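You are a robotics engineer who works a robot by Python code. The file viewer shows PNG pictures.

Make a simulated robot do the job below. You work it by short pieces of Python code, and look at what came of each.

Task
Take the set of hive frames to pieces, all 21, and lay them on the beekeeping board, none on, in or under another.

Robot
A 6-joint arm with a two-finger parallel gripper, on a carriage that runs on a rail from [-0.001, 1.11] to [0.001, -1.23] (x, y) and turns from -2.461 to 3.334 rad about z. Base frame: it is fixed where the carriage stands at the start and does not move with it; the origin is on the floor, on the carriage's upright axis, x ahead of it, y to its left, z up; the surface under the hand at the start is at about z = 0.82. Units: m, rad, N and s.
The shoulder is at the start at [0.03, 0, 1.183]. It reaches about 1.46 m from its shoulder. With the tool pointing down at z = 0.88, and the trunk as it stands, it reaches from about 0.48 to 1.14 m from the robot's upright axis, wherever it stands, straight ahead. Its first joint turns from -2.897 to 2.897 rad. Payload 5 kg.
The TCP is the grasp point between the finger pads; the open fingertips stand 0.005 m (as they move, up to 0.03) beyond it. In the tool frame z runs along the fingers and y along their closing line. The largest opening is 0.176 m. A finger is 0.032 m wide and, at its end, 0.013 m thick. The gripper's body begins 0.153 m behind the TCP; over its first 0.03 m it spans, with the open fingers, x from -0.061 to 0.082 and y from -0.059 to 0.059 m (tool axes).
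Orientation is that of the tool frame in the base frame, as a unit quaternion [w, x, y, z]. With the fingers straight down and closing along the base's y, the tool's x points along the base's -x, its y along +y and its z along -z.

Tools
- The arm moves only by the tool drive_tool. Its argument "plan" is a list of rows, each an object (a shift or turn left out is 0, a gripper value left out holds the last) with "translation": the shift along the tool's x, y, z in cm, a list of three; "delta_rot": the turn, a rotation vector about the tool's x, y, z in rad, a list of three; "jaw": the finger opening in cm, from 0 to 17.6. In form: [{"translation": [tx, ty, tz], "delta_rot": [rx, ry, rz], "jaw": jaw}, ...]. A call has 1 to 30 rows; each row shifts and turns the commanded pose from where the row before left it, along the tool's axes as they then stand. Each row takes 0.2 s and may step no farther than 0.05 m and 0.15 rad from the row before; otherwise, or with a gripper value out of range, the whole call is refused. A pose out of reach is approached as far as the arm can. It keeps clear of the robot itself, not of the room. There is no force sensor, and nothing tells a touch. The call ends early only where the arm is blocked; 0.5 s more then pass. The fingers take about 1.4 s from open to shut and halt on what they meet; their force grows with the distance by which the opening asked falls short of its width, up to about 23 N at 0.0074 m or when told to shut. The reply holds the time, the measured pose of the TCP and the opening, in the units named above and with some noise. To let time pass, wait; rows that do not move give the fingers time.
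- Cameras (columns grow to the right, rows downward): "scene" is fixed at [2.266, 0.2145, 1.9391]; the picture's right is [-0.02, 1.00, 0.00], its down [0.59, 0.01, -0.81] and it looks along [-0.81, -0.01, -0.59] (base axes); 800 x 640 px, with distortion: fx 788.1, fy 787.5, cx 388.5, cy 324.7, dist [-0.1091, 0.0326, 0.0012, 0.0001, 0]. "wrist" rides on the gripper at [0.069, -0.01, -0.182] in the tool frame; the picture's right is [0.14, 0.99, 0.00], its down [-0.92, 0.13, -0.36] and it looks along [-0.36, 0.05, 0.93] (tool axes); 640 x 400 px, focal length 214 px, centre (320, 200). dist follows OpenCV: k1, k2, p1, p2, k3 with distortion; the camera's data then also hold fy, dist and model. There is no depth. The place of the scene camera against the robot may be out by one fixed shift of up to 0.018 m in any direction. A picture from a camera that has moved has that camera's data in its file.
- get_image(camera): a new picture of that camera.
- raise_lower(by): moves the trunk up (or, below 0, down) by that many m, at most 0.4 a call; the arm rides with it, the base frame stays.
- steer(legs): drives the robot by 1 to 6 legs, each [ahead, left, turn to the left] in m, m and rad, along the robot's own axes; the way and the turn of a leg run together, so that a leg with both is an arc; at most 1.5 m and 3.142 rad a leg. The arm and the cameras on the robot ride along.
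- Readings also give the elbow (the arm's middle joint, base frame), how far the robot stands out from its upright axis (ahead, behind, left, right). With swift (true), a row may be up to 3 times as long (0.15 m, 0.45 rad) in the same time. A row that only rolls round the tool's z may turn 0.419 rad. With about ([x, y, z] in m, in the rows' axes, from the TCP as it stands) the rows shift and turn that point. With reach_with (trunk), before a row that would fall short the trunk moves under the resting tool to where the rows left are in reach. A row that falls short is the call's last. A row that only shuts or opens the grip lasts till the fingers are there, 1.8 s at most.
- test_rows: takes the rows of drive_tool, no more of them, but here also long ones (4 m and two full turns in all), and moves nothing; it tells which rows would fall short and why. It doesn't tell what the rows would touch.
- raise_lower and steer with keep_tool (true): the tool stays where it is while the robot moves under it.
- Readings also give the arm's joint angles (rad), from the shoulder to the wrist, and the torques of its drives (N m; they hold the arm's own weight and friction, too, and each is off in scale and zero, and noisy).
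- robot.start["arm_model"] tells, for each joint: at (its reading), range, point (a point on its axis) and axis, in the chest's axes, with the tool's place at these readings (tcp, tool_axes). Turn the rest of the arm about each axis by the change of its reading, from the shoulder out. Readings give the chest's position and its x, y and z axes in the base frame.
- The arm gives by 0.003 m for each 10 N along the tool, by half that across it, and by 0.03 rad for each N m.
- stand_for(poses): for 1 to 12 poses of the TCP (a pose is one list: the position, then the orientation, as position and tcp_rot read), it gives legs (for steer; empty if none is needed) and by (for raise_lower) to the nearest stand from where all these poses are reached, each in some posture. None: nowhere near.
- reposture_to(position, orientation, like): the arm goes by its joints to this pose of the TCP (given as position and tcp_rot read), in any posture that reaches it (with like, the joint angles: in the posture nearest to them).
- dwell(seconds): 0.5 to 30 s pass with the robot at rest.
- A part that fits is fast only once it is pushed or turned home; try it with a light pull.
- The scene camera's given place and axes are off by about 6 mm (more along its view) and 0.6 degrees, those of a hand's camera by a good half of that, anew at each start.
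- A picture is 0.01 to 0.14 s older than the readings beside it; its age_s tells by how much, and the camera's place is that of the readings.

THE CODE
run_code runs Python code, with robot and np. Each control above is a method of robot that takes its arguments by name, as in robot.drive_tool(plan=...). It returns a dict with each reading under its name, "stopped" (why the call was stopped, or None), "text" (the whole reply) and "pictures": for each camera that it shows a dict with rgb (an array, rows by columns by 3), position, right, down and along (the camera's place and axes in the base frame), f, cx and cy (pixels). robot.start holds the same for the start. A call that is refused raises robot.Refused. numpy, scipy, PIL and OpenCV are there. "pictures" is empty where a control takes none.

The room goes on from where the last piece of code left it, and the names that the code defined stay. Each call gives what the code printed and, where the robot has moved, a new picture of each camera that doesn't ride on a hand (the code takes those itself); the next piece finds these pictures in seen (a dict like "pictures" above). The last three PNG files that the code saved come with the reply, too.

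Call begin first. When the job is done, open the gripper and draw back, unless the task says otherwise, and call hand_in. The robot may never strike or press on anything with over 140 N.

Request:
begin()

```text
The code runs in /workdir/runs/start0.
time: 0.0
position: [0.8042, 0.0098, 1.1737]
tcp_rot: [0.0, -0.001, 1.0, 0.0]
width: 0.1762
joint angles: [-0.012, 0.51, 0.0, 1.642, 0.0, 0.99, 0.012]
joint torques: [-2.25, -54.36, 3.76, -17.62, 0.4, 0.29, -0.17]
elbow: [0.3857, 0.0056, 1.7264]
trunk travel left (down, up): [-0.15, 0.2]
robot x, y, heading: [0.0005, -0.002, 0.001]
stands out: [0.865, 0.247, 1.34, 1.46]
chest position: [0.0009, -0.0, 1.1825]
chest axes: [[1.0, 0.0, 0.0], [0.0, 1.0, 0.0], [0.0, 0.0, 1.0]]
at 0 s; pictures: scene
```

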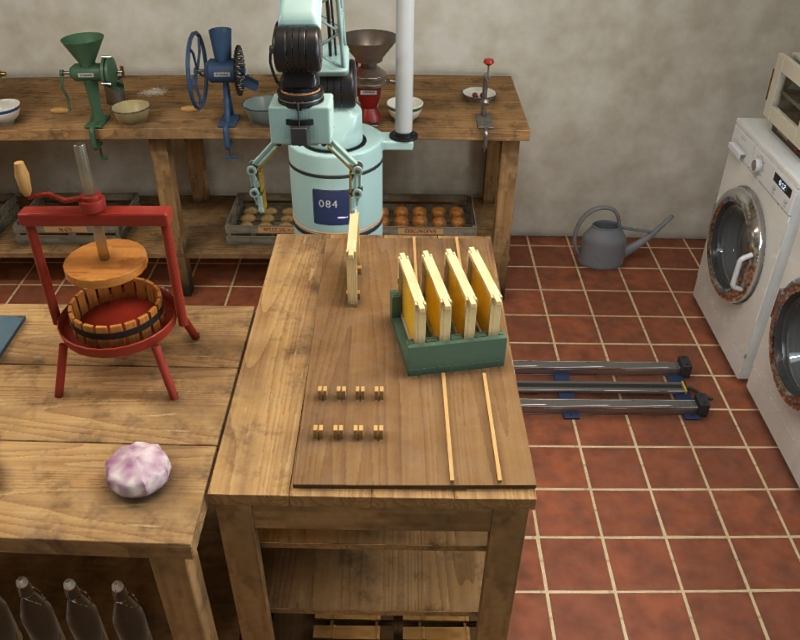

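```python
from PIL import Image
import cv2
print(robot.start.keys())
print(robot.start['arm_model'])
print(robot.start['text'])
r=robot.get_image(camera='wrist')
print(r['text'])
p=r['pictures']['wrist']
print({k:v for k,v in p.items() if k!='rgb'})
Image.fromarray(p['rgb']).resize((1280,800),Image.LANCZOS).save('w.png')
s=robot.get_image(camera='scene')['pictures']['scene']
print({k:v for k,v in s.items() if k!='rgb'})
Image.fromarray(s['rgb']).crop((270,190,550,510)).resize((1120,1280),Image.LANCZOS).save('s.png')
```

```text
dict_keys(['stopped', 'text', 'time', 'position', 'tcp_rot', 'width', 'joint angles', 'joint torques', 'elbow', 'trunk travel left (down, up)', 'robot x, y, heading', 'stands out', 'chest position', 'chest axes', 'pictures', 'arm_model'])
{'at': [-0.01222, 0.50911, 0.0, 1.64253, -0.00017, 0.98995, 0.01222], 'range': [[-2.86234, 2.86234], [-1.46608, 2.05949], [0.0, 0.0], [0.03491, 2.56563], [-2.86234, 2.86234], [-2.00713, 2.00713], [-3.00197, 3.00197]], 'point': [[0.03, 0.0, -0.178], [0.03, 0.0, 0.0], [0.125, 0.0012, 0.1702], [0.3859, 0.0043, 0.5453], [0.5364, 0.0062, 0.5003], [0.8038, 0.0094, 0.3248], [0.8038, 0.0094, 0.2548]], 'axis': [[0.0, 0.0, -1.0], [-0.0122, 0.9999, 0.0], [0.0, 0.0, 0.0], [-0.0122, 0.9999, 0.0], [0.8359, 0.0102, -0.5488], [-0.0122, 0.9999, -0.0001], [0.0, -0.0001, -1.0]], 'slides': [False, False, False, False, False, False, False], 'tcp': [0.8038, 0.0094, -0.0082], 'tool_axes': [[-1.0, 0.0, 0.0], [0.0, 1.0, -0.0001], [0.0, -0.0001, -1.0]]}
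time: 0.0
position: [0.8042, 0.0098, 1.1737]
tcp_rot: [0.0, -0.001, 1.0, 0.0]
width: 0.1762
joint angles: [-0.012, 0.51, 0.0, 1.642, 0.0, 0.99, 0.012]
joint torques: [-2.25, -54.36, 3.76, -17.62, 0.4, 0.29, -0.17]
elbow: [0.3857, 0.0056, 1.7264]
trunk travel left (down, up): [-0.15, 0.2]
robot x, y, heading: [0.0005, -0.002, 0.001]
stands out: [0.865, 0.247, 1.34, 1.46]
chest position: [0.0009, -0.0, 1.1825]
chest axes: [[1.0, 0.0, 0.0], [0.0, 1.0, 0.0], [0.0, 0.0, 1.0]]
taken
{'position': array([ 7.359e-01, -6.000e-04,  1.355e+00]), 'right': array([-1.379e-01,  9.904e-01, -9.000e-04]), 'down': array([0.9236, 0.129 , 0.3612]), 'along': array([ 0.3578,  0.049 , -0.9325]), 'f': 213.7, 'cx': 320.0, 'cy': 200.0, 'age_s': 0.045}
{'position': array([2.266 , 0.2145, 1.9391]), 'right': array([-0.0166,  0.9999,  0.    ]), 'down': array([ 0.5894,  0.0098, -0.8078]), 'along': array([-0.8077, -0.0134, -0.5895]), 'f': 788.1, 'cx': 388.5, 'cy': 324.7, 'fy': 787.5, 'dist': array([-1.091e-01,  3.260e-02,  1.200e-03,  1.000e-04,  0.000e+00]), 'model': 'radial', 'age_s': 0.061}
at 0 s; pictures: w.png, s.png
```

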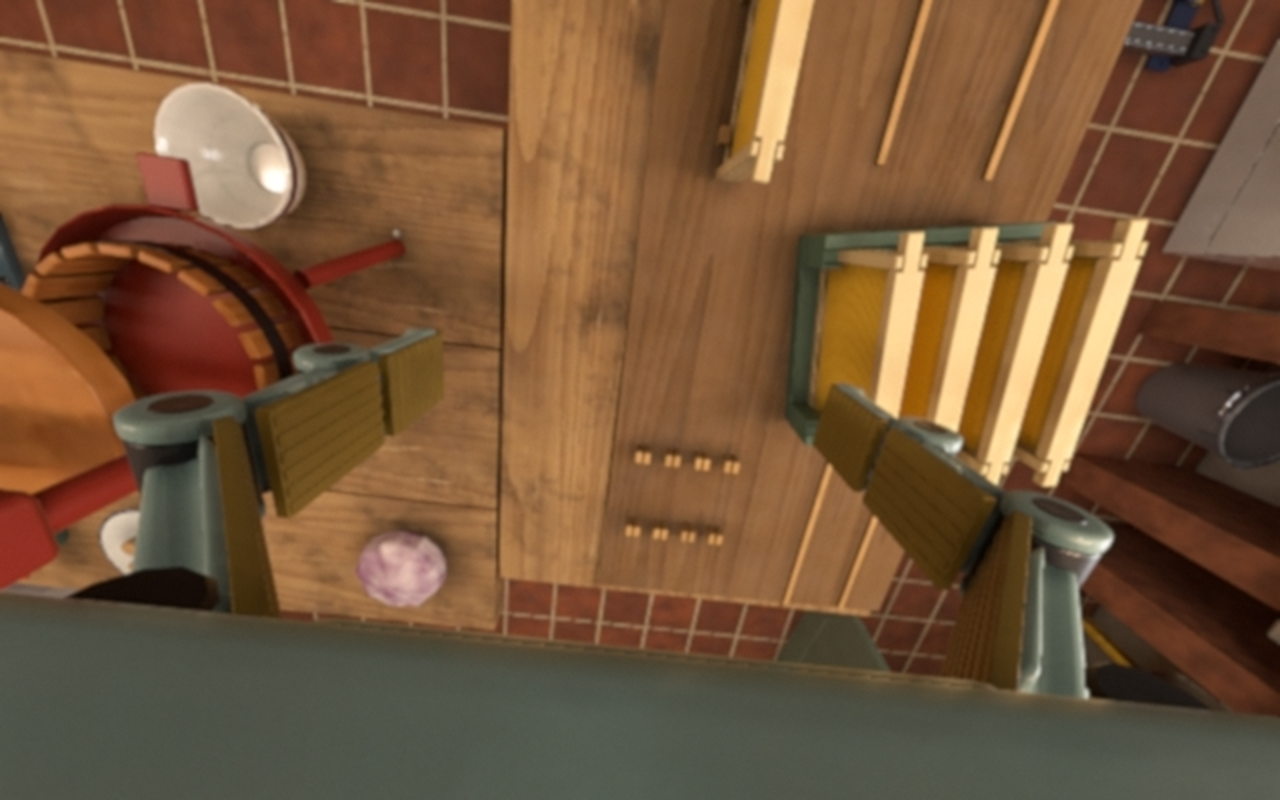

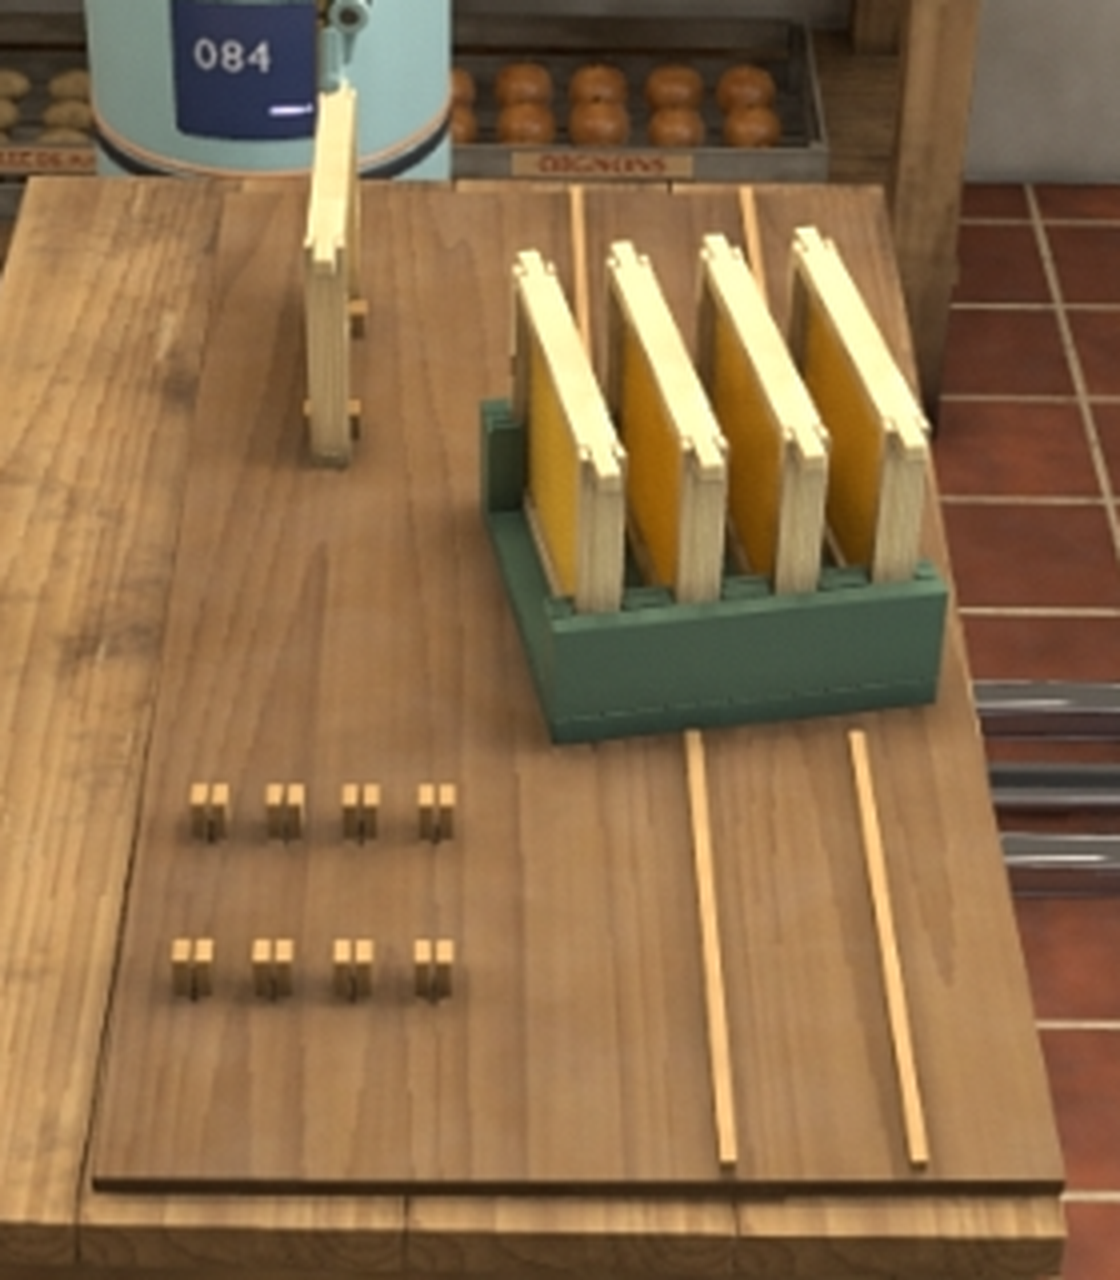

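```python
import time
from scipy.spatial.transform import Rotation as Rot
np.set_printoptions(precision=4,suppress=True,linewidth=150)
def q2R(q): return Rot.from_quat([q[1],q[2],q[3],q[0]]).as_matrix()
def R2q(R):
    q=Rot.from_matrix(R).as_quat(); return [float(q[3]),float(q[0]),float(q[1]),float(q[2])]
def ray(c,u,v):
    if 'dist' in c:
        K=np.array([[c['f'],0,c['cx']],[0,c['fy'],c['cy']],[0,0,1.]])
        x,y=cv2.undistortPoints(np.array([[[u,v]]],float),K,np.array(c['dist']))[0,0]
    else:
        x=(u-c['cx'])/c['f']; y=(v-c['cy'])/c['f']
    d=x*np.array(c['right'])+y*np.array(c['down'])+np.array(c['along'])
    return np.array(c['position']),d/np.linalg.norm(d)
def onz(c,u,v,z):
    o,d=ray(c,u,v); return o+d*(z-o[2])/d[2]
def proj(c,P):
    P=np.atleast_2d(np.array(P,float))-np.array(c['position'])
    X=np.stack([P@c['right'],P@c['down'],P@c['along']],1)
    if 'dist' in c:
        K=np.array([[c['f'],0,c['cx']],[0,c['fy'],c['cy']],[0,0,1.]])
        return cv2.projectPoints(X,np.zeros(3),np.zeros(3),K,np.array(c['dist']))[0][:,0]
    return np.stack([c['cx']+c['f']*X[:,0]/X[:,2],c['cy']+c['f']*X[:,1]/X[:,2]],1)
def tri(obs):
    A=np.zeros((3,3));b=np.zeros(3);rs=[]
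    for c,u,v in obs:
        o,d=ray(c,u,v);M=np.eye(3)-np.outer(d,d);A+=M;b+=M@o;rs.append((o,M))
    P=np.linalg.solve(A,b)
    return P,np.array([np.linalg.norm(M@(P-o)) for o,M in rs])
S0=s;W0=p
def sc(u,v): return (270+u/4-0.375,190+v/4-0.375)
for n,a,b in [('board near-left',(95,1180),(597,583)),('board nr',(1063,1180),(885,612)),('rail1 end',(728,1165),(787,605)),('rail2 end',(918,1163),(841,608)),
   ('peg',(200,790),(640,451)),('single top',(325,255),(762,180)),('f1 far lug',(530,254),(912,232)),('f4 far lug',(805,230),(1137,221)),('f4 near lug',(912,445),(1045,485)),('rack corner',(485,402),(803,236))]:
    print(n,*tri([(S0,*sc(*a)),(W0,b[0]/2-.25,b[1]/2-.25)]))
for a in [(95,1180),(1063,1180),(883,186),(222,192)]:
    print(onz(S0,*sc(*a),0.83))
```

```text
board near-left [1.2551 0.0101 0.8262] [0.0085 0.0085]
board nr [1.25   0.4741 0.8281] [0.0001 0.0001]
rail1 end [1.2508 0.312  0.8353] [0.0042 0.0042]
rail2 end [1.2472 0.4016 0.8332] [0.0044 0.0044]
peg [1.0005 0.0414 0.8493] [0.0062 0.0062]
single top [0.682  0.0935 0.986 ] [0.007 0.007]
f1 far lug [0.7025 0.2146 0.9984] [0.0065 0.0065]
f4 far lug [0.6721 0.3787 0.9998] [0.0032 0.0032]
f4 near lug [0.9024 0.4175 1.0045] [0.0046 0.0046]
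rack corner [0.7101 0.1782 0.8966] [0.0175 0.0175]
[1.2584 0.0193 0.83  ]
[1.2517 0.4737 0.83  ]
[0.3153 0.4709 0.83  ]
[0.3322 0.0036 0.83  ]
at 0 s; pictures: none, as the robot has not moved
```

```python
import pickle
class St: pass
st=St()
st.p=np.array(robot.start['position']); st.R=np.diag([-1.,1,-1]); st.jaw=17.6; st.last=robot.start
def Rz(a): return Rot.from_euler('z',a,degrees=True).as_matrix()
def Ry(a): return Rot.from_euler('y',a,degrees=True).as_matrix()
def Rx(a): return Rot.from_euler('x',a,degrees=True).as_matrix()
RD=np.diag([-1.,1,-1])
def down(yaw=0): return Rz(yaw)@RD
def meas():
    return np.array(st.last['position']),q2R(st.last['tcp_rot'])
def sync():
    st.p,st.R=meas()
def mkrows(p0,R0,p1,R1,step=0.04,rstep=0.14,jaw=None):
    rv=Rot.from_matrix(R0.T@R1).as_rotvec()
    roll_only=np.linalg.norm(rv[:2])<1e-4 and np.linalg.norm(p1-p0)<1e-6
    if roll_only and rstep>=0.14: rstep=0.3
    n=max(1,int(np.ceil(max(np.linalg.norm(p1-p0)/step,np.linalg.norm(rv)/rstep)-1e-9)))
    rows=[];R=R0.copy();dR=Rot.from_rotvec(rv/n).as_matrix()
    for i in range(n):
        t=R.T@((p1-p0)/n)*100
        row={'translation':[float(x) for x in t],'delta_rot':[float(x) for x in rv/n]}
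        if jaw is not None: row['jaw']=float(jaw)
        rows.append(row);R=R@dR
    return rows
def status(r=None):
    r=r or st.last
    pm,Rm=np.array(r['position']),q2R(r['tcp_rot'])
    print('t',r['time'],'pos',pm,'err mm',np.round((pm-st.p)*1000,1),'rot err',np.round(np.degrees(Rot.from_matrix(Rm@st.R.T).as_rotvec()),2),'w',r['width'],'q',r['joint angles'],'stop',r['stopped'])
def go(p=None,R=None,jaw=None,step=0.04,rstep=0.14,v=True,**kw):
    p=st.p.copy() if p is None else np.array(p,float); R=st.R.copy() if R is None else R
    rows=mkrows(st.p,st.R,p,R,step,rstep,jaw)
    for i in range(0,len(rows),30):
        r=robot.drive_tool(plan=rows[i:i+30],**kw); st.last=r
        if r['stopped']:
            print('STOPPED',r['text']); sync(); raise RuntimeError('stopped')
    st.p,st.R=p,R
    if jaw is not None: st.jaw=jaw
    if v: status()
    pm,Rm=meas()
    if np.linalg.norm(pm-p)>0.012:
        print('FAR OFF',r['text']); raise RuntimeError('far off')
    return r
def rel(d,**kw): return go(st.p+np.array(d,float),**kw)
def grip(j,v=True):
    r=robot.drive_tool(plan=[{'jaw':float(j)}]); st.last=r; st.jaw=j
    if v: status()
    return r
def test(p,R,p0=None,R0=None):
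    rows=mkrows(st.p,st.R,np.array(p,float),R,step=4,rstep=3)
    r=robot.test_rows(plan=rows); return r['text']
pics={}
def shot(name,cam='wrist',crop=None,z=2,save=True):
    r=robot.get_image(camera=cam); c=r['pictures'][cam]; pics[name]=c
    if save: show(name,crop,z)
    return c
def show(name,crop=None,z=2,pts=None,fn=None,grid=False):
    c=pics[name]; im=Image.fromarray(c['rgb'])
    if crop is None: crop=(0,0)+im.size
    im=im.crop(crop); im=im.resize((int(im.size[0]*z),int(im.size[1]*z)),Image.BICUBIC)
    a=np.array(im)
    if pts is not None:
        for u,v in proj(c,pts):
            cv2.circle(a,(int(round((u+.5-crop[0])*z)),int(round((v+.5-crop[1])*z))),3,(255,0,0),-1)
    Image.fromarray(a).save((fn or name)+'.png')
go([0.62,0.09,1.17],RD)
shot('a1')
go([0.62,0.3,1.15],RD)
shot('a2')
go([0.45+0.07,0.22,1.13],RD)
shot('a3')
```

```text
t 1.9 pos [0.6209 0.0895 1.1708] err mm [ 0.9 -0.5  0.8] rot err [-0.11 -0.23  0.  ] w 0.1762 q [-0.152, 0.279, 0.0, 2.049, -0.003, 0.808, 0.155] stop None
t 3.6 pos [0.6189 0.2991 1.152 ] err mm [-1.1 -0.9  2. ] rot err [-0.34  0.    0.  ] w 0.1762 q [-0.473, 0.384, 0.0, 1.929, -0.005, 0.833, 0.476] stop None
t 5.0 pos [0.5181 0.219  1.1309] err mm [-1.9 -1.   0.9] rot err [ 0.23 -0.34  0.  ] w 0.1762 q [-0.422, 0.25, 0.0, 2.211, 0.002, 0.677, 0.421] stop None
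at 5 s; pictures: scene, a1.png, a2.png, a3.png
```

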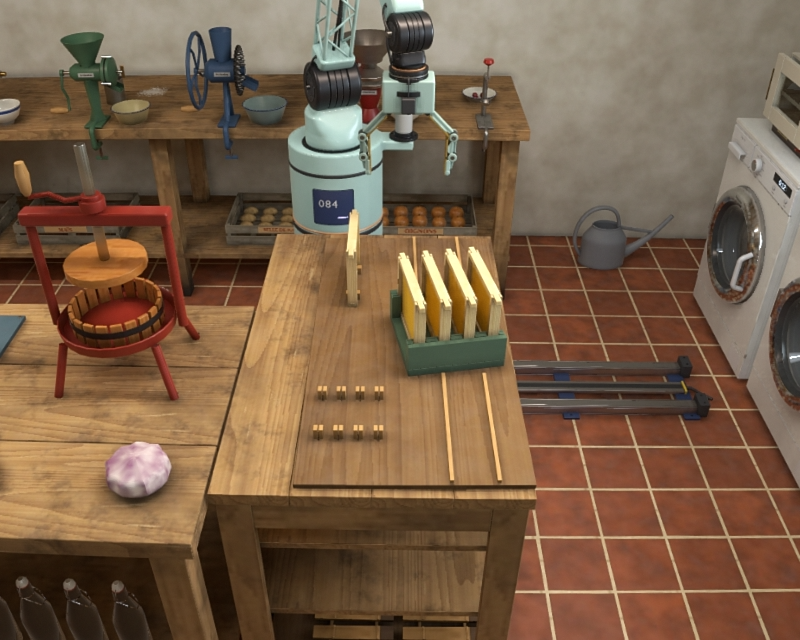

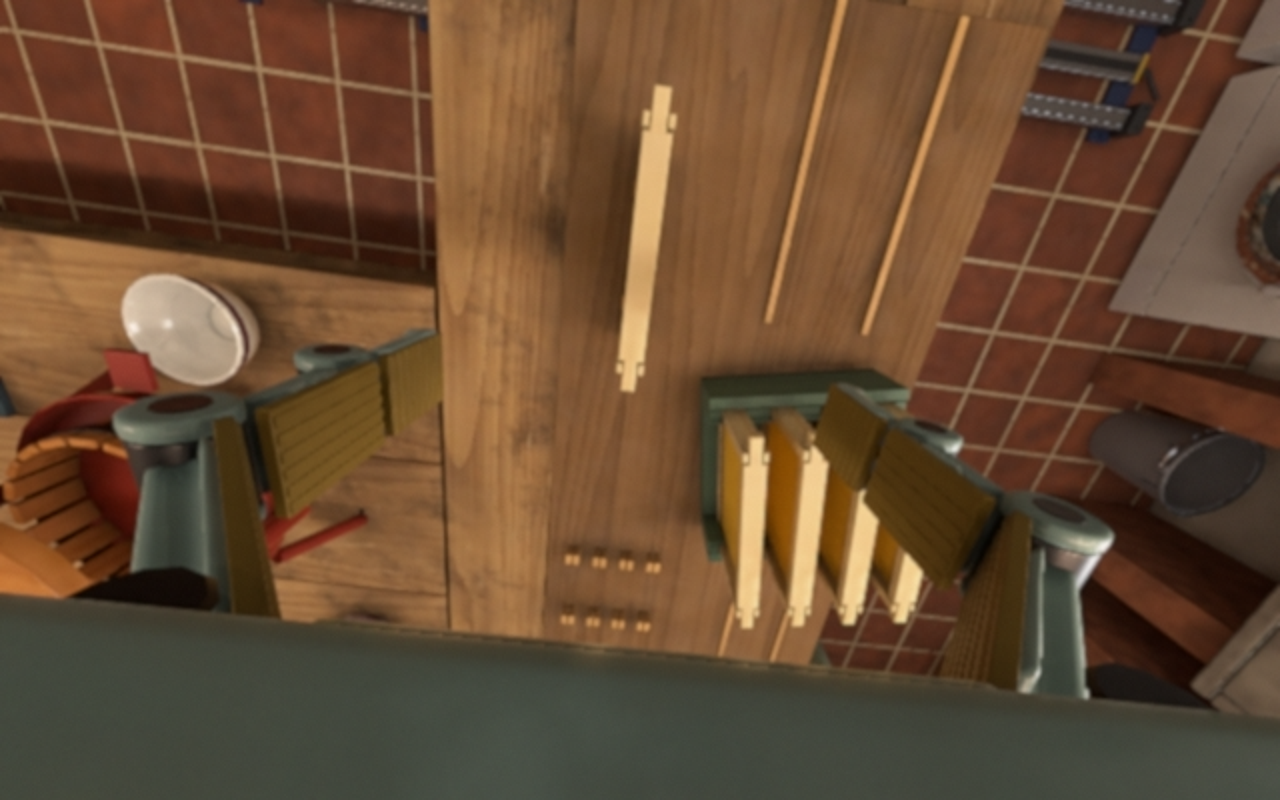

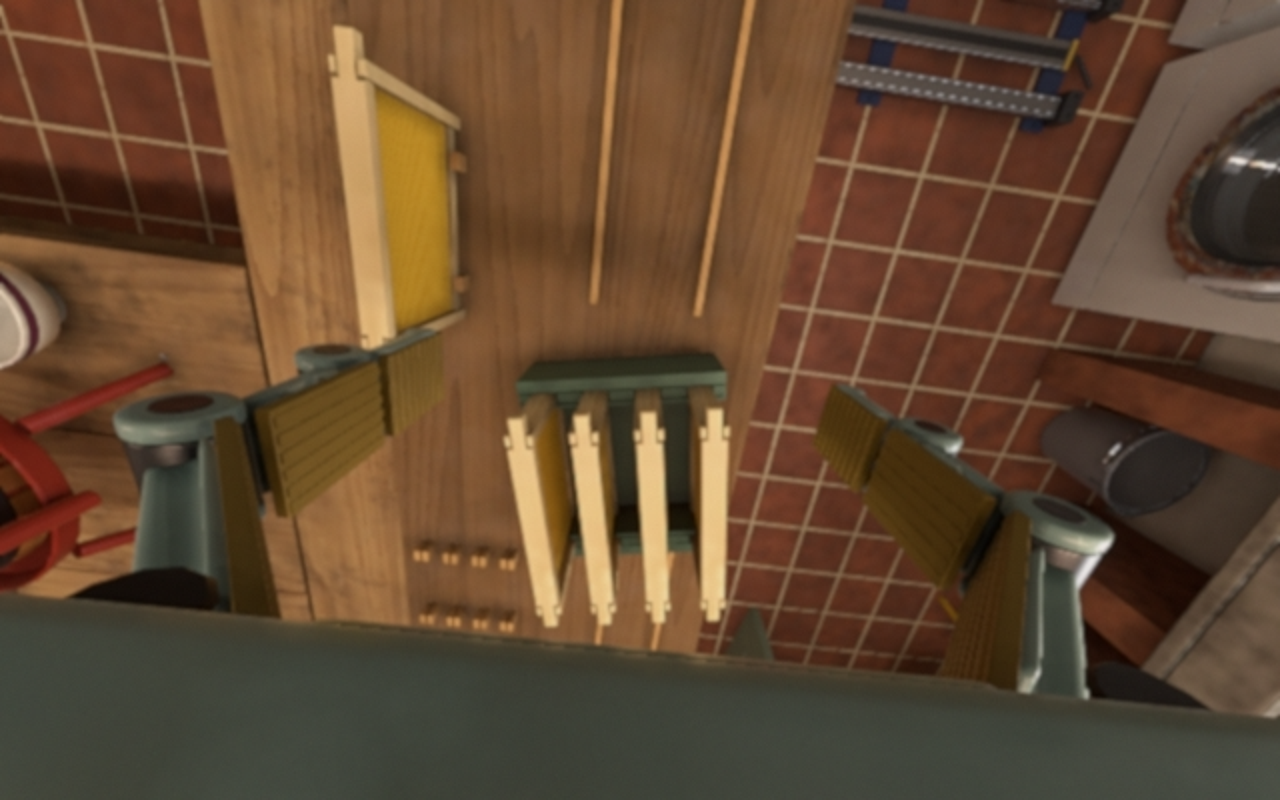

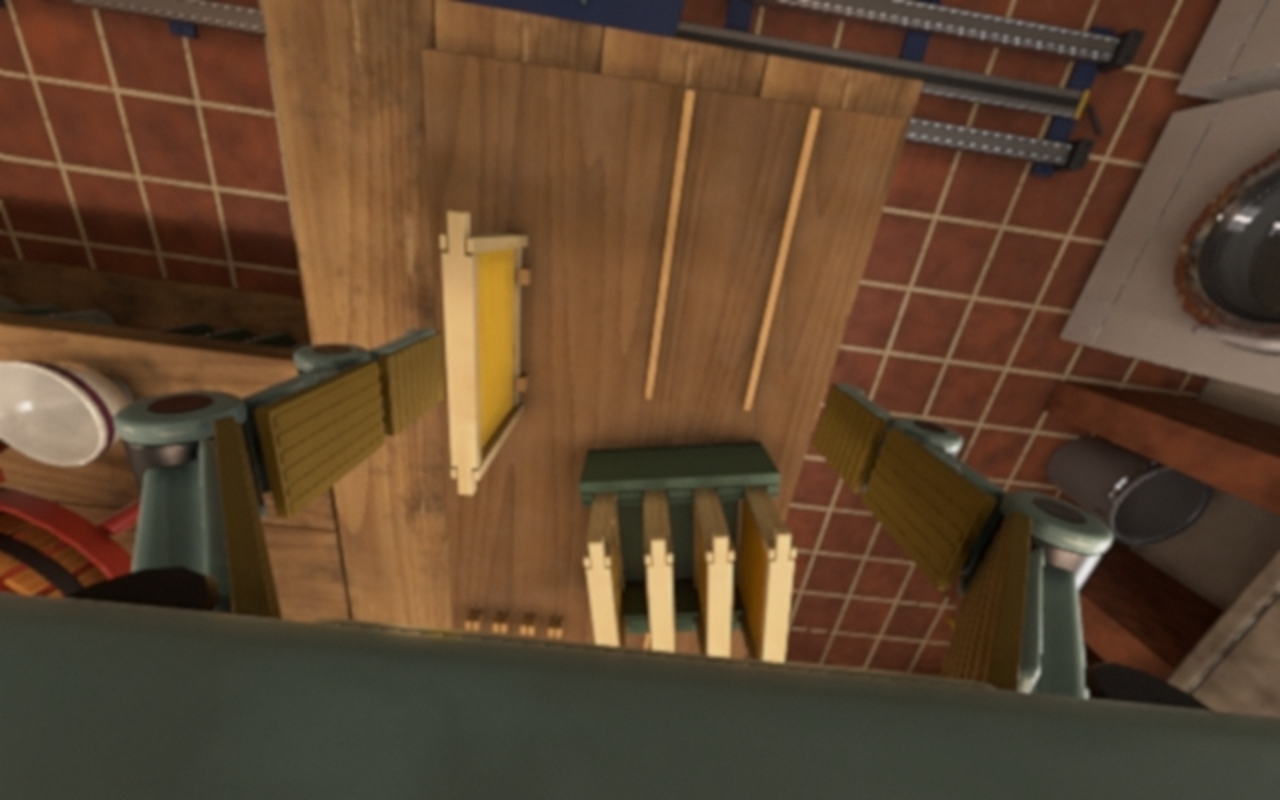

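```python
go([0.70,0.27,1.08],down(10))
shot('b1',crop=(160,50,500,330),z=4)
go([0.86,0.30,1.06],down(10))
shot('b2',crop=(160,0,500,280),z=4)
go([0.99,0.32,1.06],down(10))
shot('b3',crop=(160,0,500,280),z=4)
```

```text
t 6.5 pos [0.7002 0.2701 1.0811] err mm [0.2 0.1 1.1] rot err [-0.41  0.77  0.1 ] w 0.1762 q [-0.384, 0.532, 0.0, 1.84, 0.0, 0.785, 0.208] stop None
t 7.9 pos [0.8591 0.3022 1.0613] err mm [-0.9  2.2  1.3] rot err [-0.29  0.67  0.1 ] w 0.1762 q [-0.349, 0.75, 0.0, 1.433, -0.002, 0.97, 0.176] stop None
t 9.2 pos [0.99   0.32   1.0616] err mm [0.  0.  1.6] rot err [-0.28  0.55  0.1 ] w 0.1762 q [-0.323, 0.962, 0.0, 0.969, -0.002, 1.22, 0.148] stop None
at 9 s; pictures: scene, b1.png, b2.png, b3.png
```

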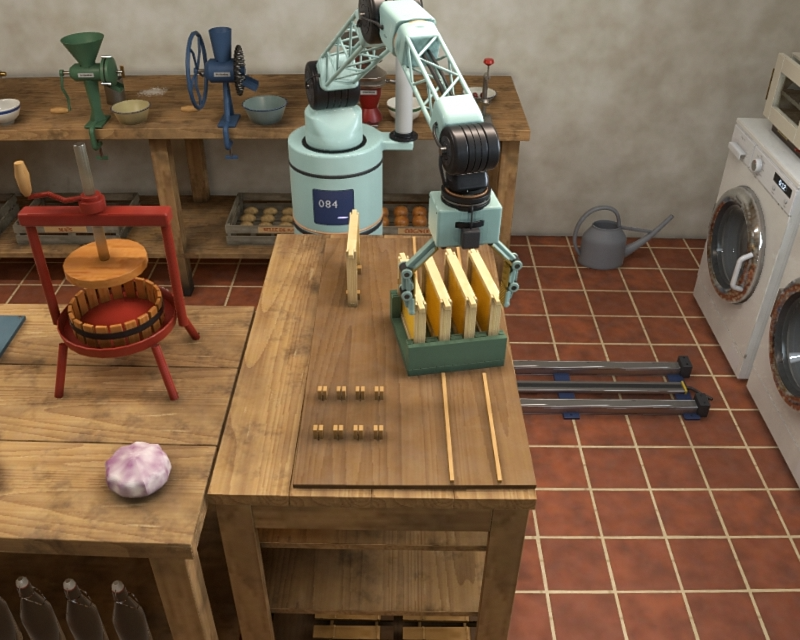

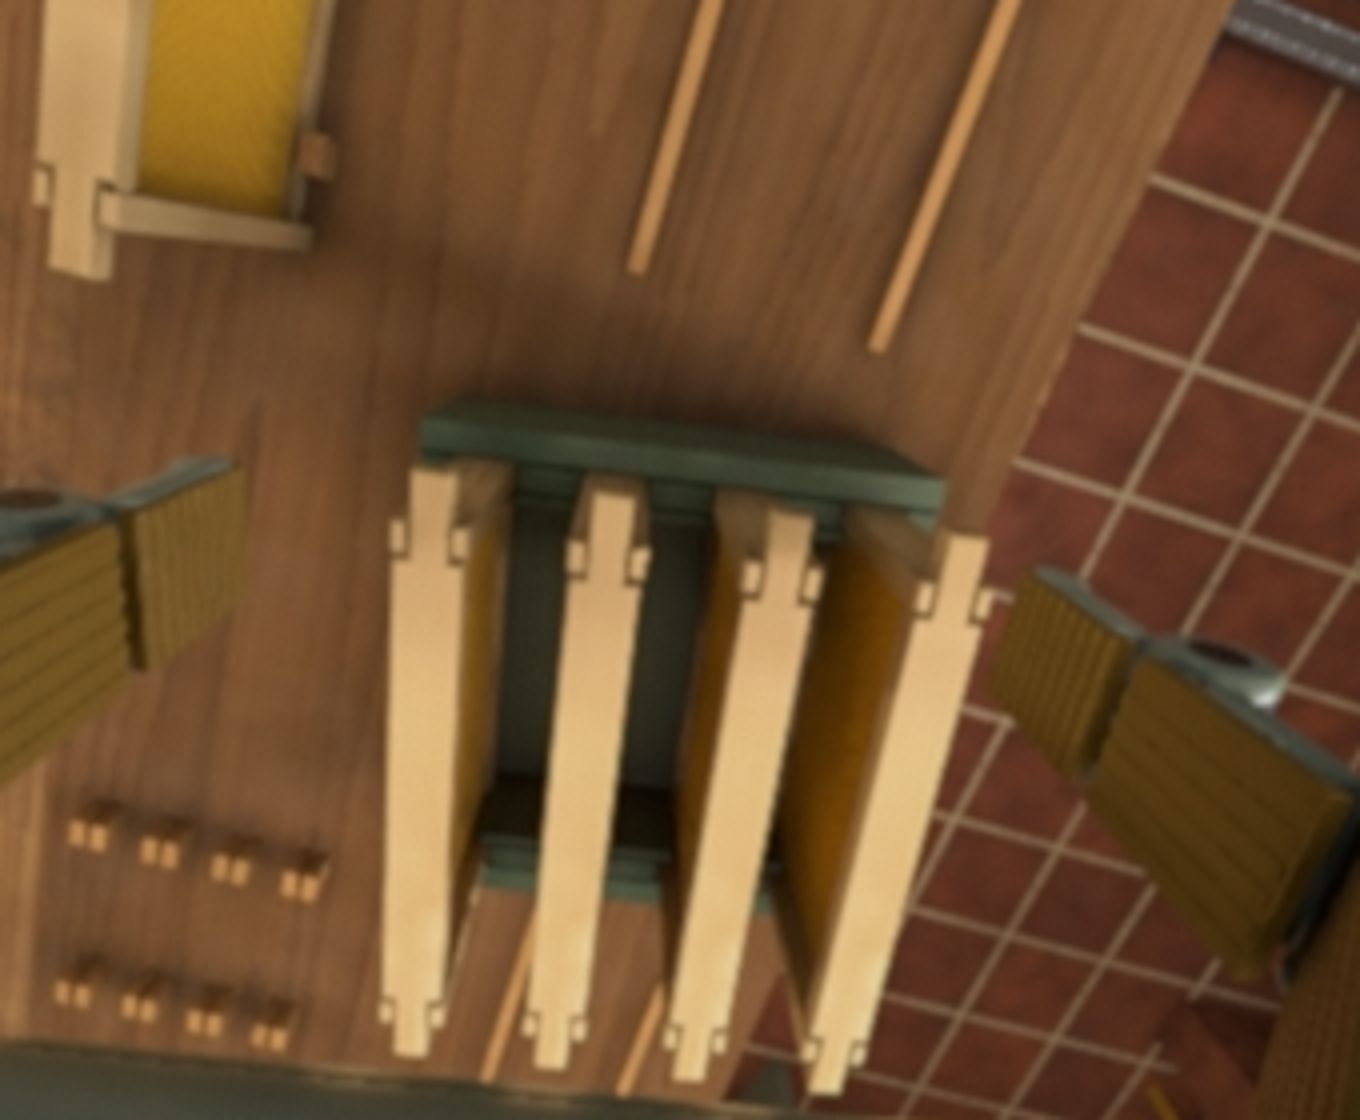

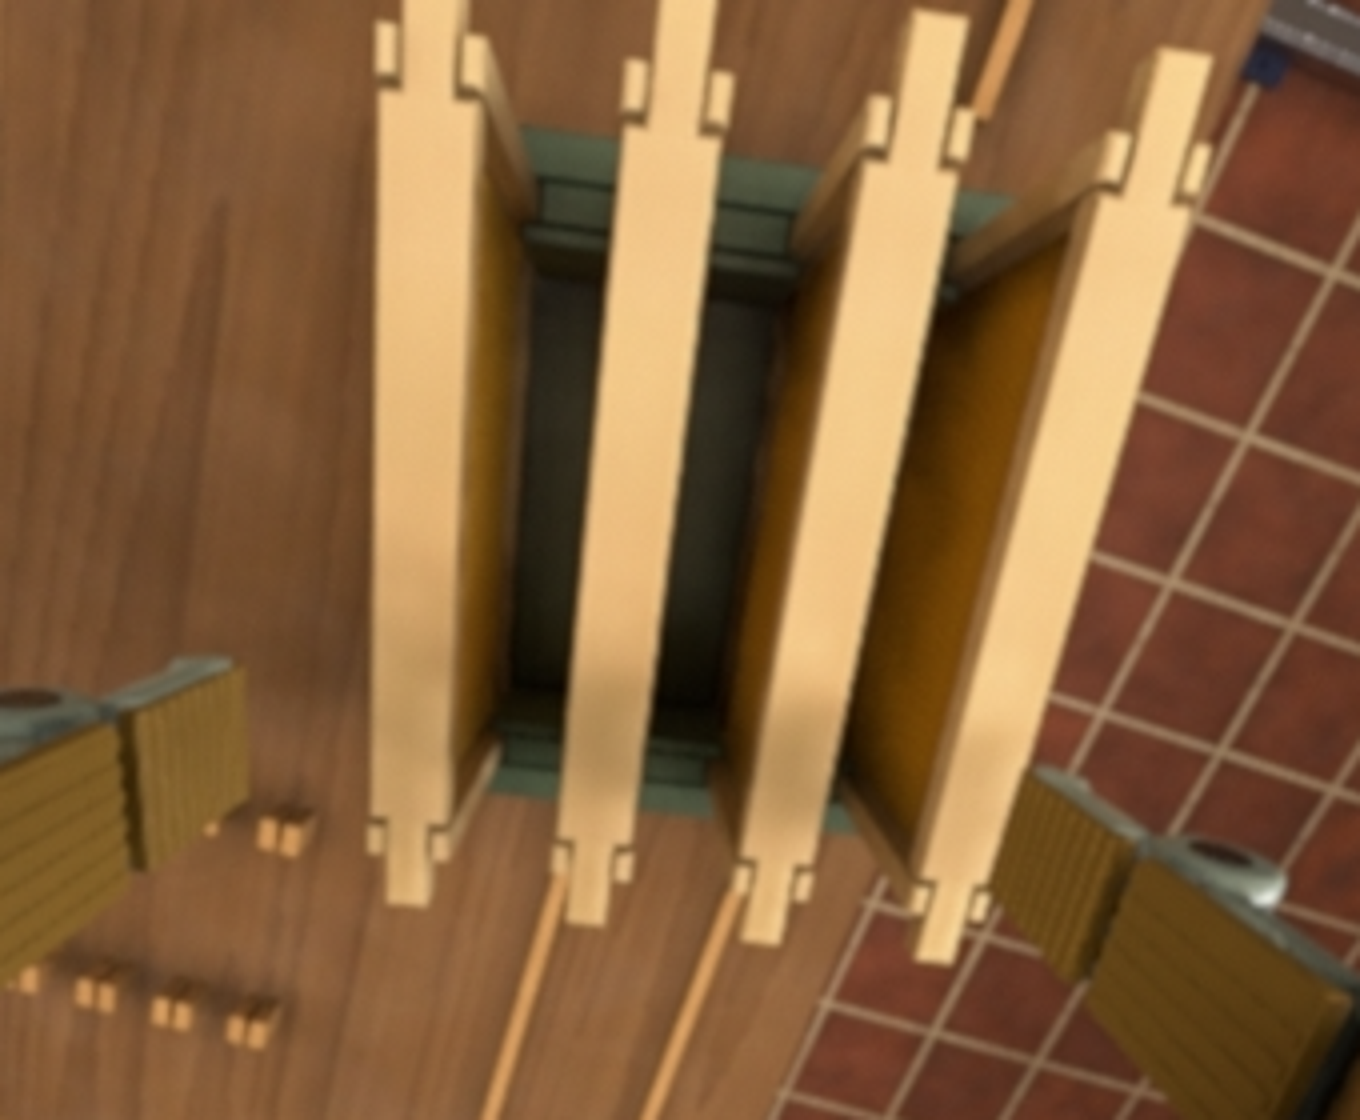

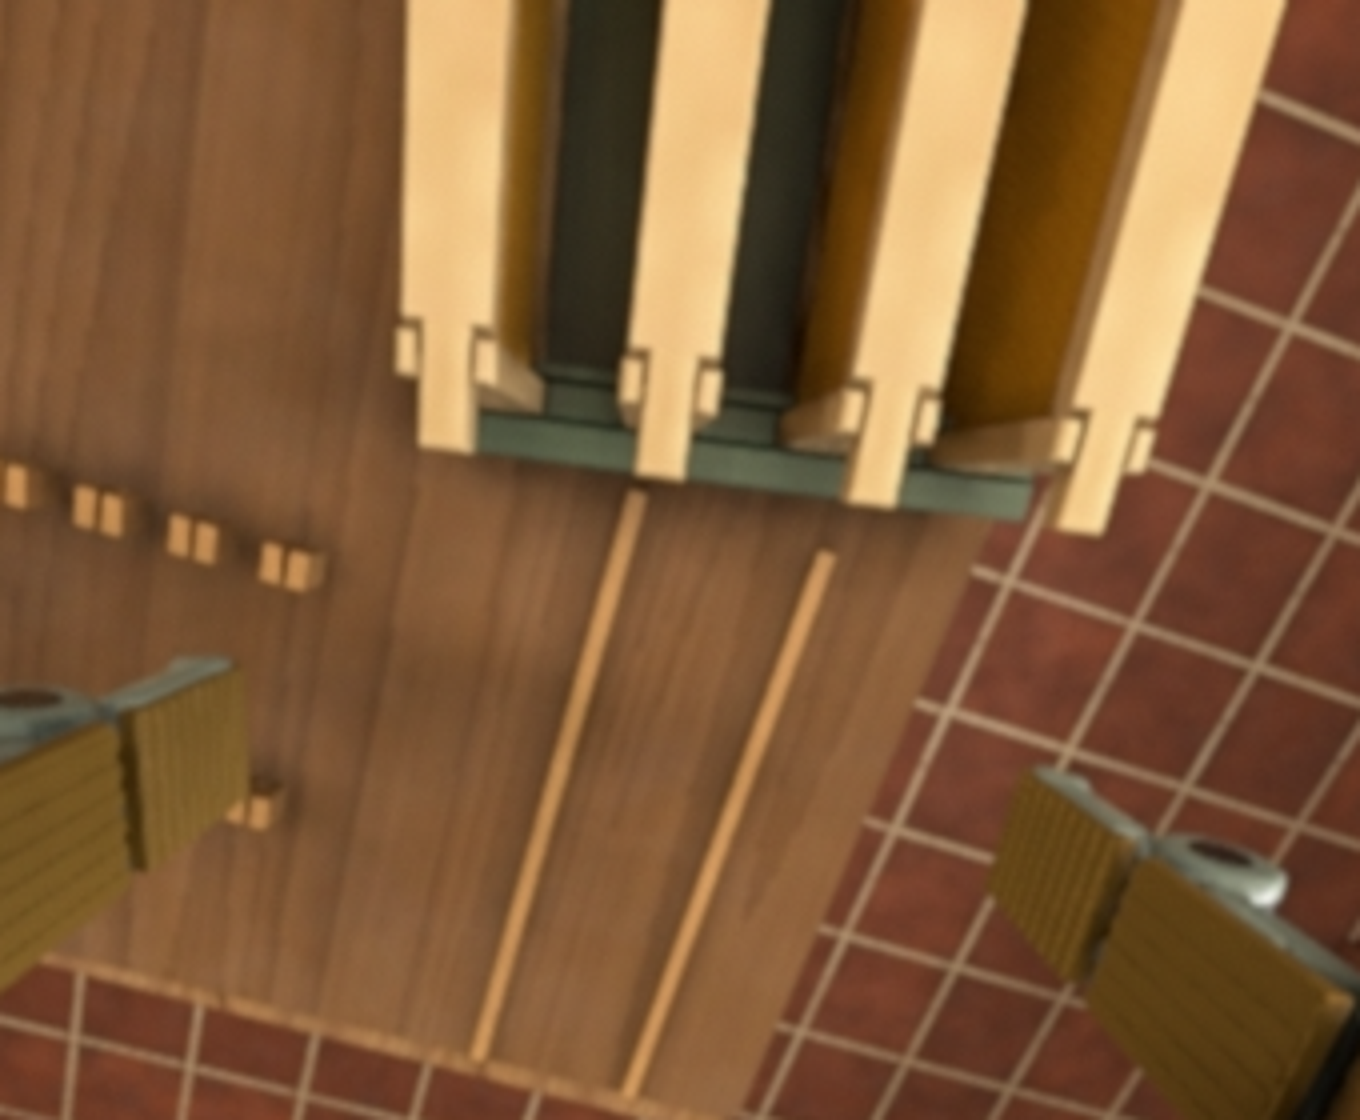

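```python
go([0.87,0.12,1.10],down(10))
go(R=down(100))
Rt=Rz(100)@Ry(-30)@RD
print(Rt[:,2])
print(test([0.86,0.12,1.03],Rt))
go([0.86,0.12,1.03],Rt)
shot('c1',z=2)
show('c1',crop=(170,0,470,240),z=4,fn='c1z')
```

```text
t 10.9 pos [0.8698 0.1187 1.1034] err mm [-0.2 -1.3  3.4] rot err [ 0.03 -0.34 -0.02] w 0.1762 q [-0.14, 0.661, 0.0, 1.518, 0.0, 0.956, -0.035] stop None
t 12.6 pos [0.8706 0.1199 1.1017] err mm [ 0.6 -0.1  1.7] rot err [-0.07 -0.09  0.55] w 0.1756 q [-0.14, 0.665, 0.0, 1.513, 0.003, 0.962, -1.616] stop None
[-0.0868  0.4924 -0.866 ]
every row is in reach
t 13.8 pos [0.8596 0.1194 1.0315] err mm [-0.4 -0.6  1.5] rot err [ 0.12 -0.14 -0.05] w 0.1759 q [0.052, 0.78, 0.0, 1.555, 0.607, 1.023, -2.176] stop None
at 14 s; pictures: scene, c1.png, c1z.png
```

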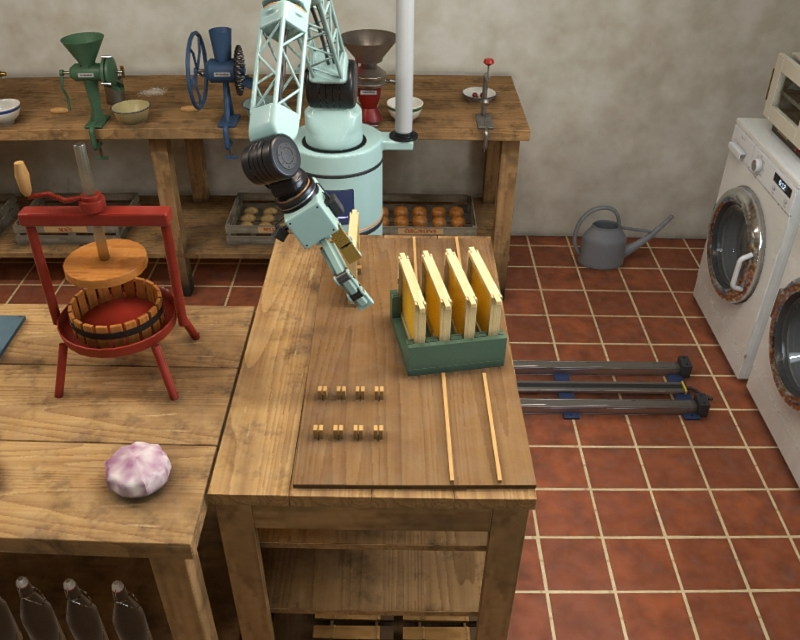

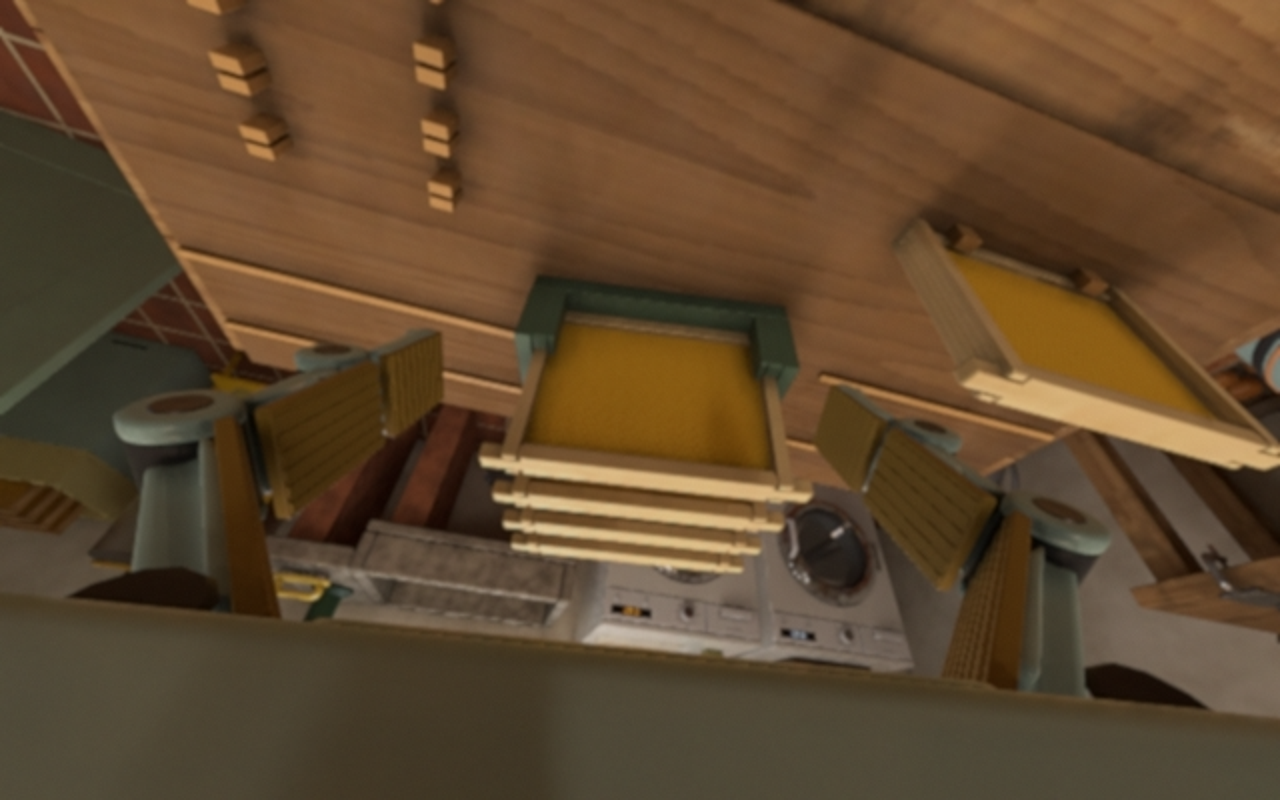

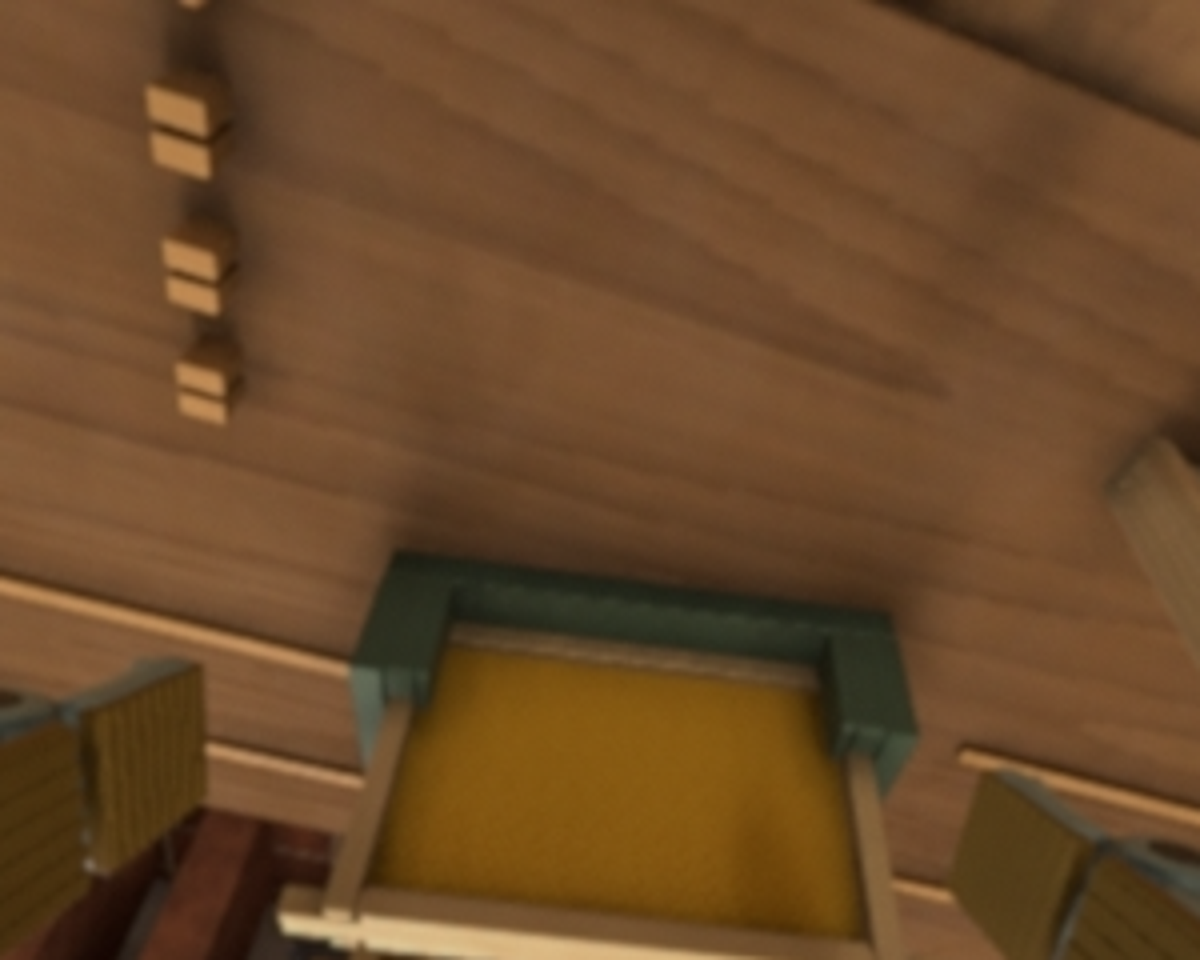

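```python
for i in range(5):
    r=robot.get_image(camera='wrist');c=r['pictures']['wrist'];print(c['position'],c['right'],c['along'],list(r.keys()) if i==0 else '')
go([0.92,0.10,1.08],down(90))
views=[([1.04,0.10,0.95],down(90)),([1.04,0.15,0.93],down(60)),([1.04,0.10,0.93],down(0)),([1.07,0.12,1.0],down(0)),([1.02,0.07,0.95],down(-45)),([1.03,0.08,0.94],down(-90)),([1.0,0.05,1.0],down(-120)),
       ([1.08,0.10,0.92],Ry(-20)@RD),([1.06,0.09,0.92],Rx(20)@RD),([1.05,0.10,0.92],Rz(20)@Ry(12)@RD)]
go([1.04,0.10,1.06])
for i,(P,R) in enumerate(views):
    go(P,R); shot('k%d'%i,save=False)
go([1.0,0.1,1.1],RD)
m=np.concatenate([np.concatenate([pics['k%d'%(2*i+j)]['rgb'] for j in range(2)],1) for i in range(5)],0)
Image.fromarray(m).save('m.png')
```

```text
[ 0.8961 -0.0268  1.1542] [-0.9547 -0.2888 -0.0723] [-0.1813  0.7567 -0.6281] ['stopped', 'text', 'taken', 'pictures']
[ 0.8961 -0.0268  1.1542] [-0.9547 -0.2888 -0.0723] [-0.1813  0.7567 -0.6281] 
[ 0.8961 -0.0268  1.1542] [-0.9547 -0.2888 -0.0723] [-0.1813  0.7567 -0.6281] 
[ 0.8961 -0.0268  1.1542] [-0.9547 -0.2888 -0.0723] [-0.1813  0.7567 -0.6281] 
[ 0.8961 -0.0268  1.1542] [-0.9547 -0.2888 -0.0723] [-0.1813  0.7567 -0.6281] 
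t 15.0 pos [0.9196 0.0997 1.0803] err mm [-0.4 -0.3  0.3] rot err [0.49 0.32 0.16] w 0.1759 q [-0.11, 0.749, 0.0, 1.389, 0.009, 1.009, -1.47] stop None
t 16.2 pos [1.0378 0.0994 1.0624] err mm [-2.2 -0.6  2.4] rot err [0.08 0.57 0.32] w 0.1759 q [-0.098, 0.967, 0.0, 0.956, 0.002, 1.23, -1.478] stop None
t 17.2 pos [1.0388 0.0995 0.9513] err mm [-1.2 -0.5  1.3] rot err [0.   0.16 0.32] w 0.1759 q [-0.098, 1.038, 0.0, 1.04, 0.003, 1.066, -1.48] stop None
t 18.4 pos [1.0396 0.1496 0.9314] err mm [-0.4 -0.4  1.4] rot err [-0.27  0.24 -0.1 ] w 0.1759 q [-0.148, 1.068, 0.0, 1.018, -0.003, 1.061, -0.895] stop None
t 20.3 pos [1.0401 0.0997 0.9303] err mm [ 0.1 -0.3  0.3] rot err [ 0.11 -0.23 -0.34] w 0.1759 q [-0.098, 1.052, 0.0, 1.056, 0.002, 1.03, 0.105] stop None
t 21.1 pos [1.0701 0.1195 0.9995] err mm [ 0.1 -0.5 -0.5] rot err [ 0.    0.   -0.11] w 0.1759 q [-0.117, 1.065, 0.0, 0.869, -0.003, 1.206, 0.119] stop None
t 22.8 pos [1.0197 0.0692 0.9531] err mm [-0.3 -0.8  3.1] rot err [ 0.15  0.06 -0.03] w 0.1759 q [-0.07, 0.997, 0.0, 1.136, 0.003, 1.009, 0.852] stop None
t 24.4 pos [1.0302 0.0812 0.9418] err mm [0.2 1.2 1.8] rot err [ 0.08  0.08 -0.24] w 0.1759 q [-0.08, 1.025, 0.0, 1.094, 0.003, 1.025, 1.655] stop None
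t 25.7 pos [0.999  0.0498 1.0025] err mm [-1.  -0.2  2.5] rot err [ 0.    0.   -0.16] w 0.1759 q [-0.051, 0.922, 0.0, 1.192, 0.0, 1.028, 2.15] stop None
t 29.3 pos [1.0794 0.0992 0.9208] err mm [-0.6 -0.8  0.8] rot err [0.09 0.08 0.13] w 0.1759 q [-0.106, 0.969, 0.0, 1.332, -0.072, 0.496, 0.161] stop None
t 30.5 pos [1.0574 0.0909 0.9216] err mm [-2.6  0.9  1.6] rot err [-0.3  -0.13  0.09] w 0.1759 q [0.021, 1.105, 0.0, 1.0, 0.393, 1.077, -0.218] stop None
t 31.9 pos [1.05  0.099 0.92 ] err mm [ 0. -1.  0.] rot err [0.14 0.04 0.14] w 0.1759 q [-0.112, 1.248, 0.0, 0.63, -0.045, 1.468, -0.229] stop None
t 33.4 pos [1.0002 0.0989 1.1007] err mm [ 0.2 -1.1  0.7] rot err [ 0.34 -0.23 -0.23] w 0.1755 q [-0.101, 0.857, 0.0, 1.108, 0.003, 1.169, 0.105] stop None
at 33 s; pictures: scene, m.png
```

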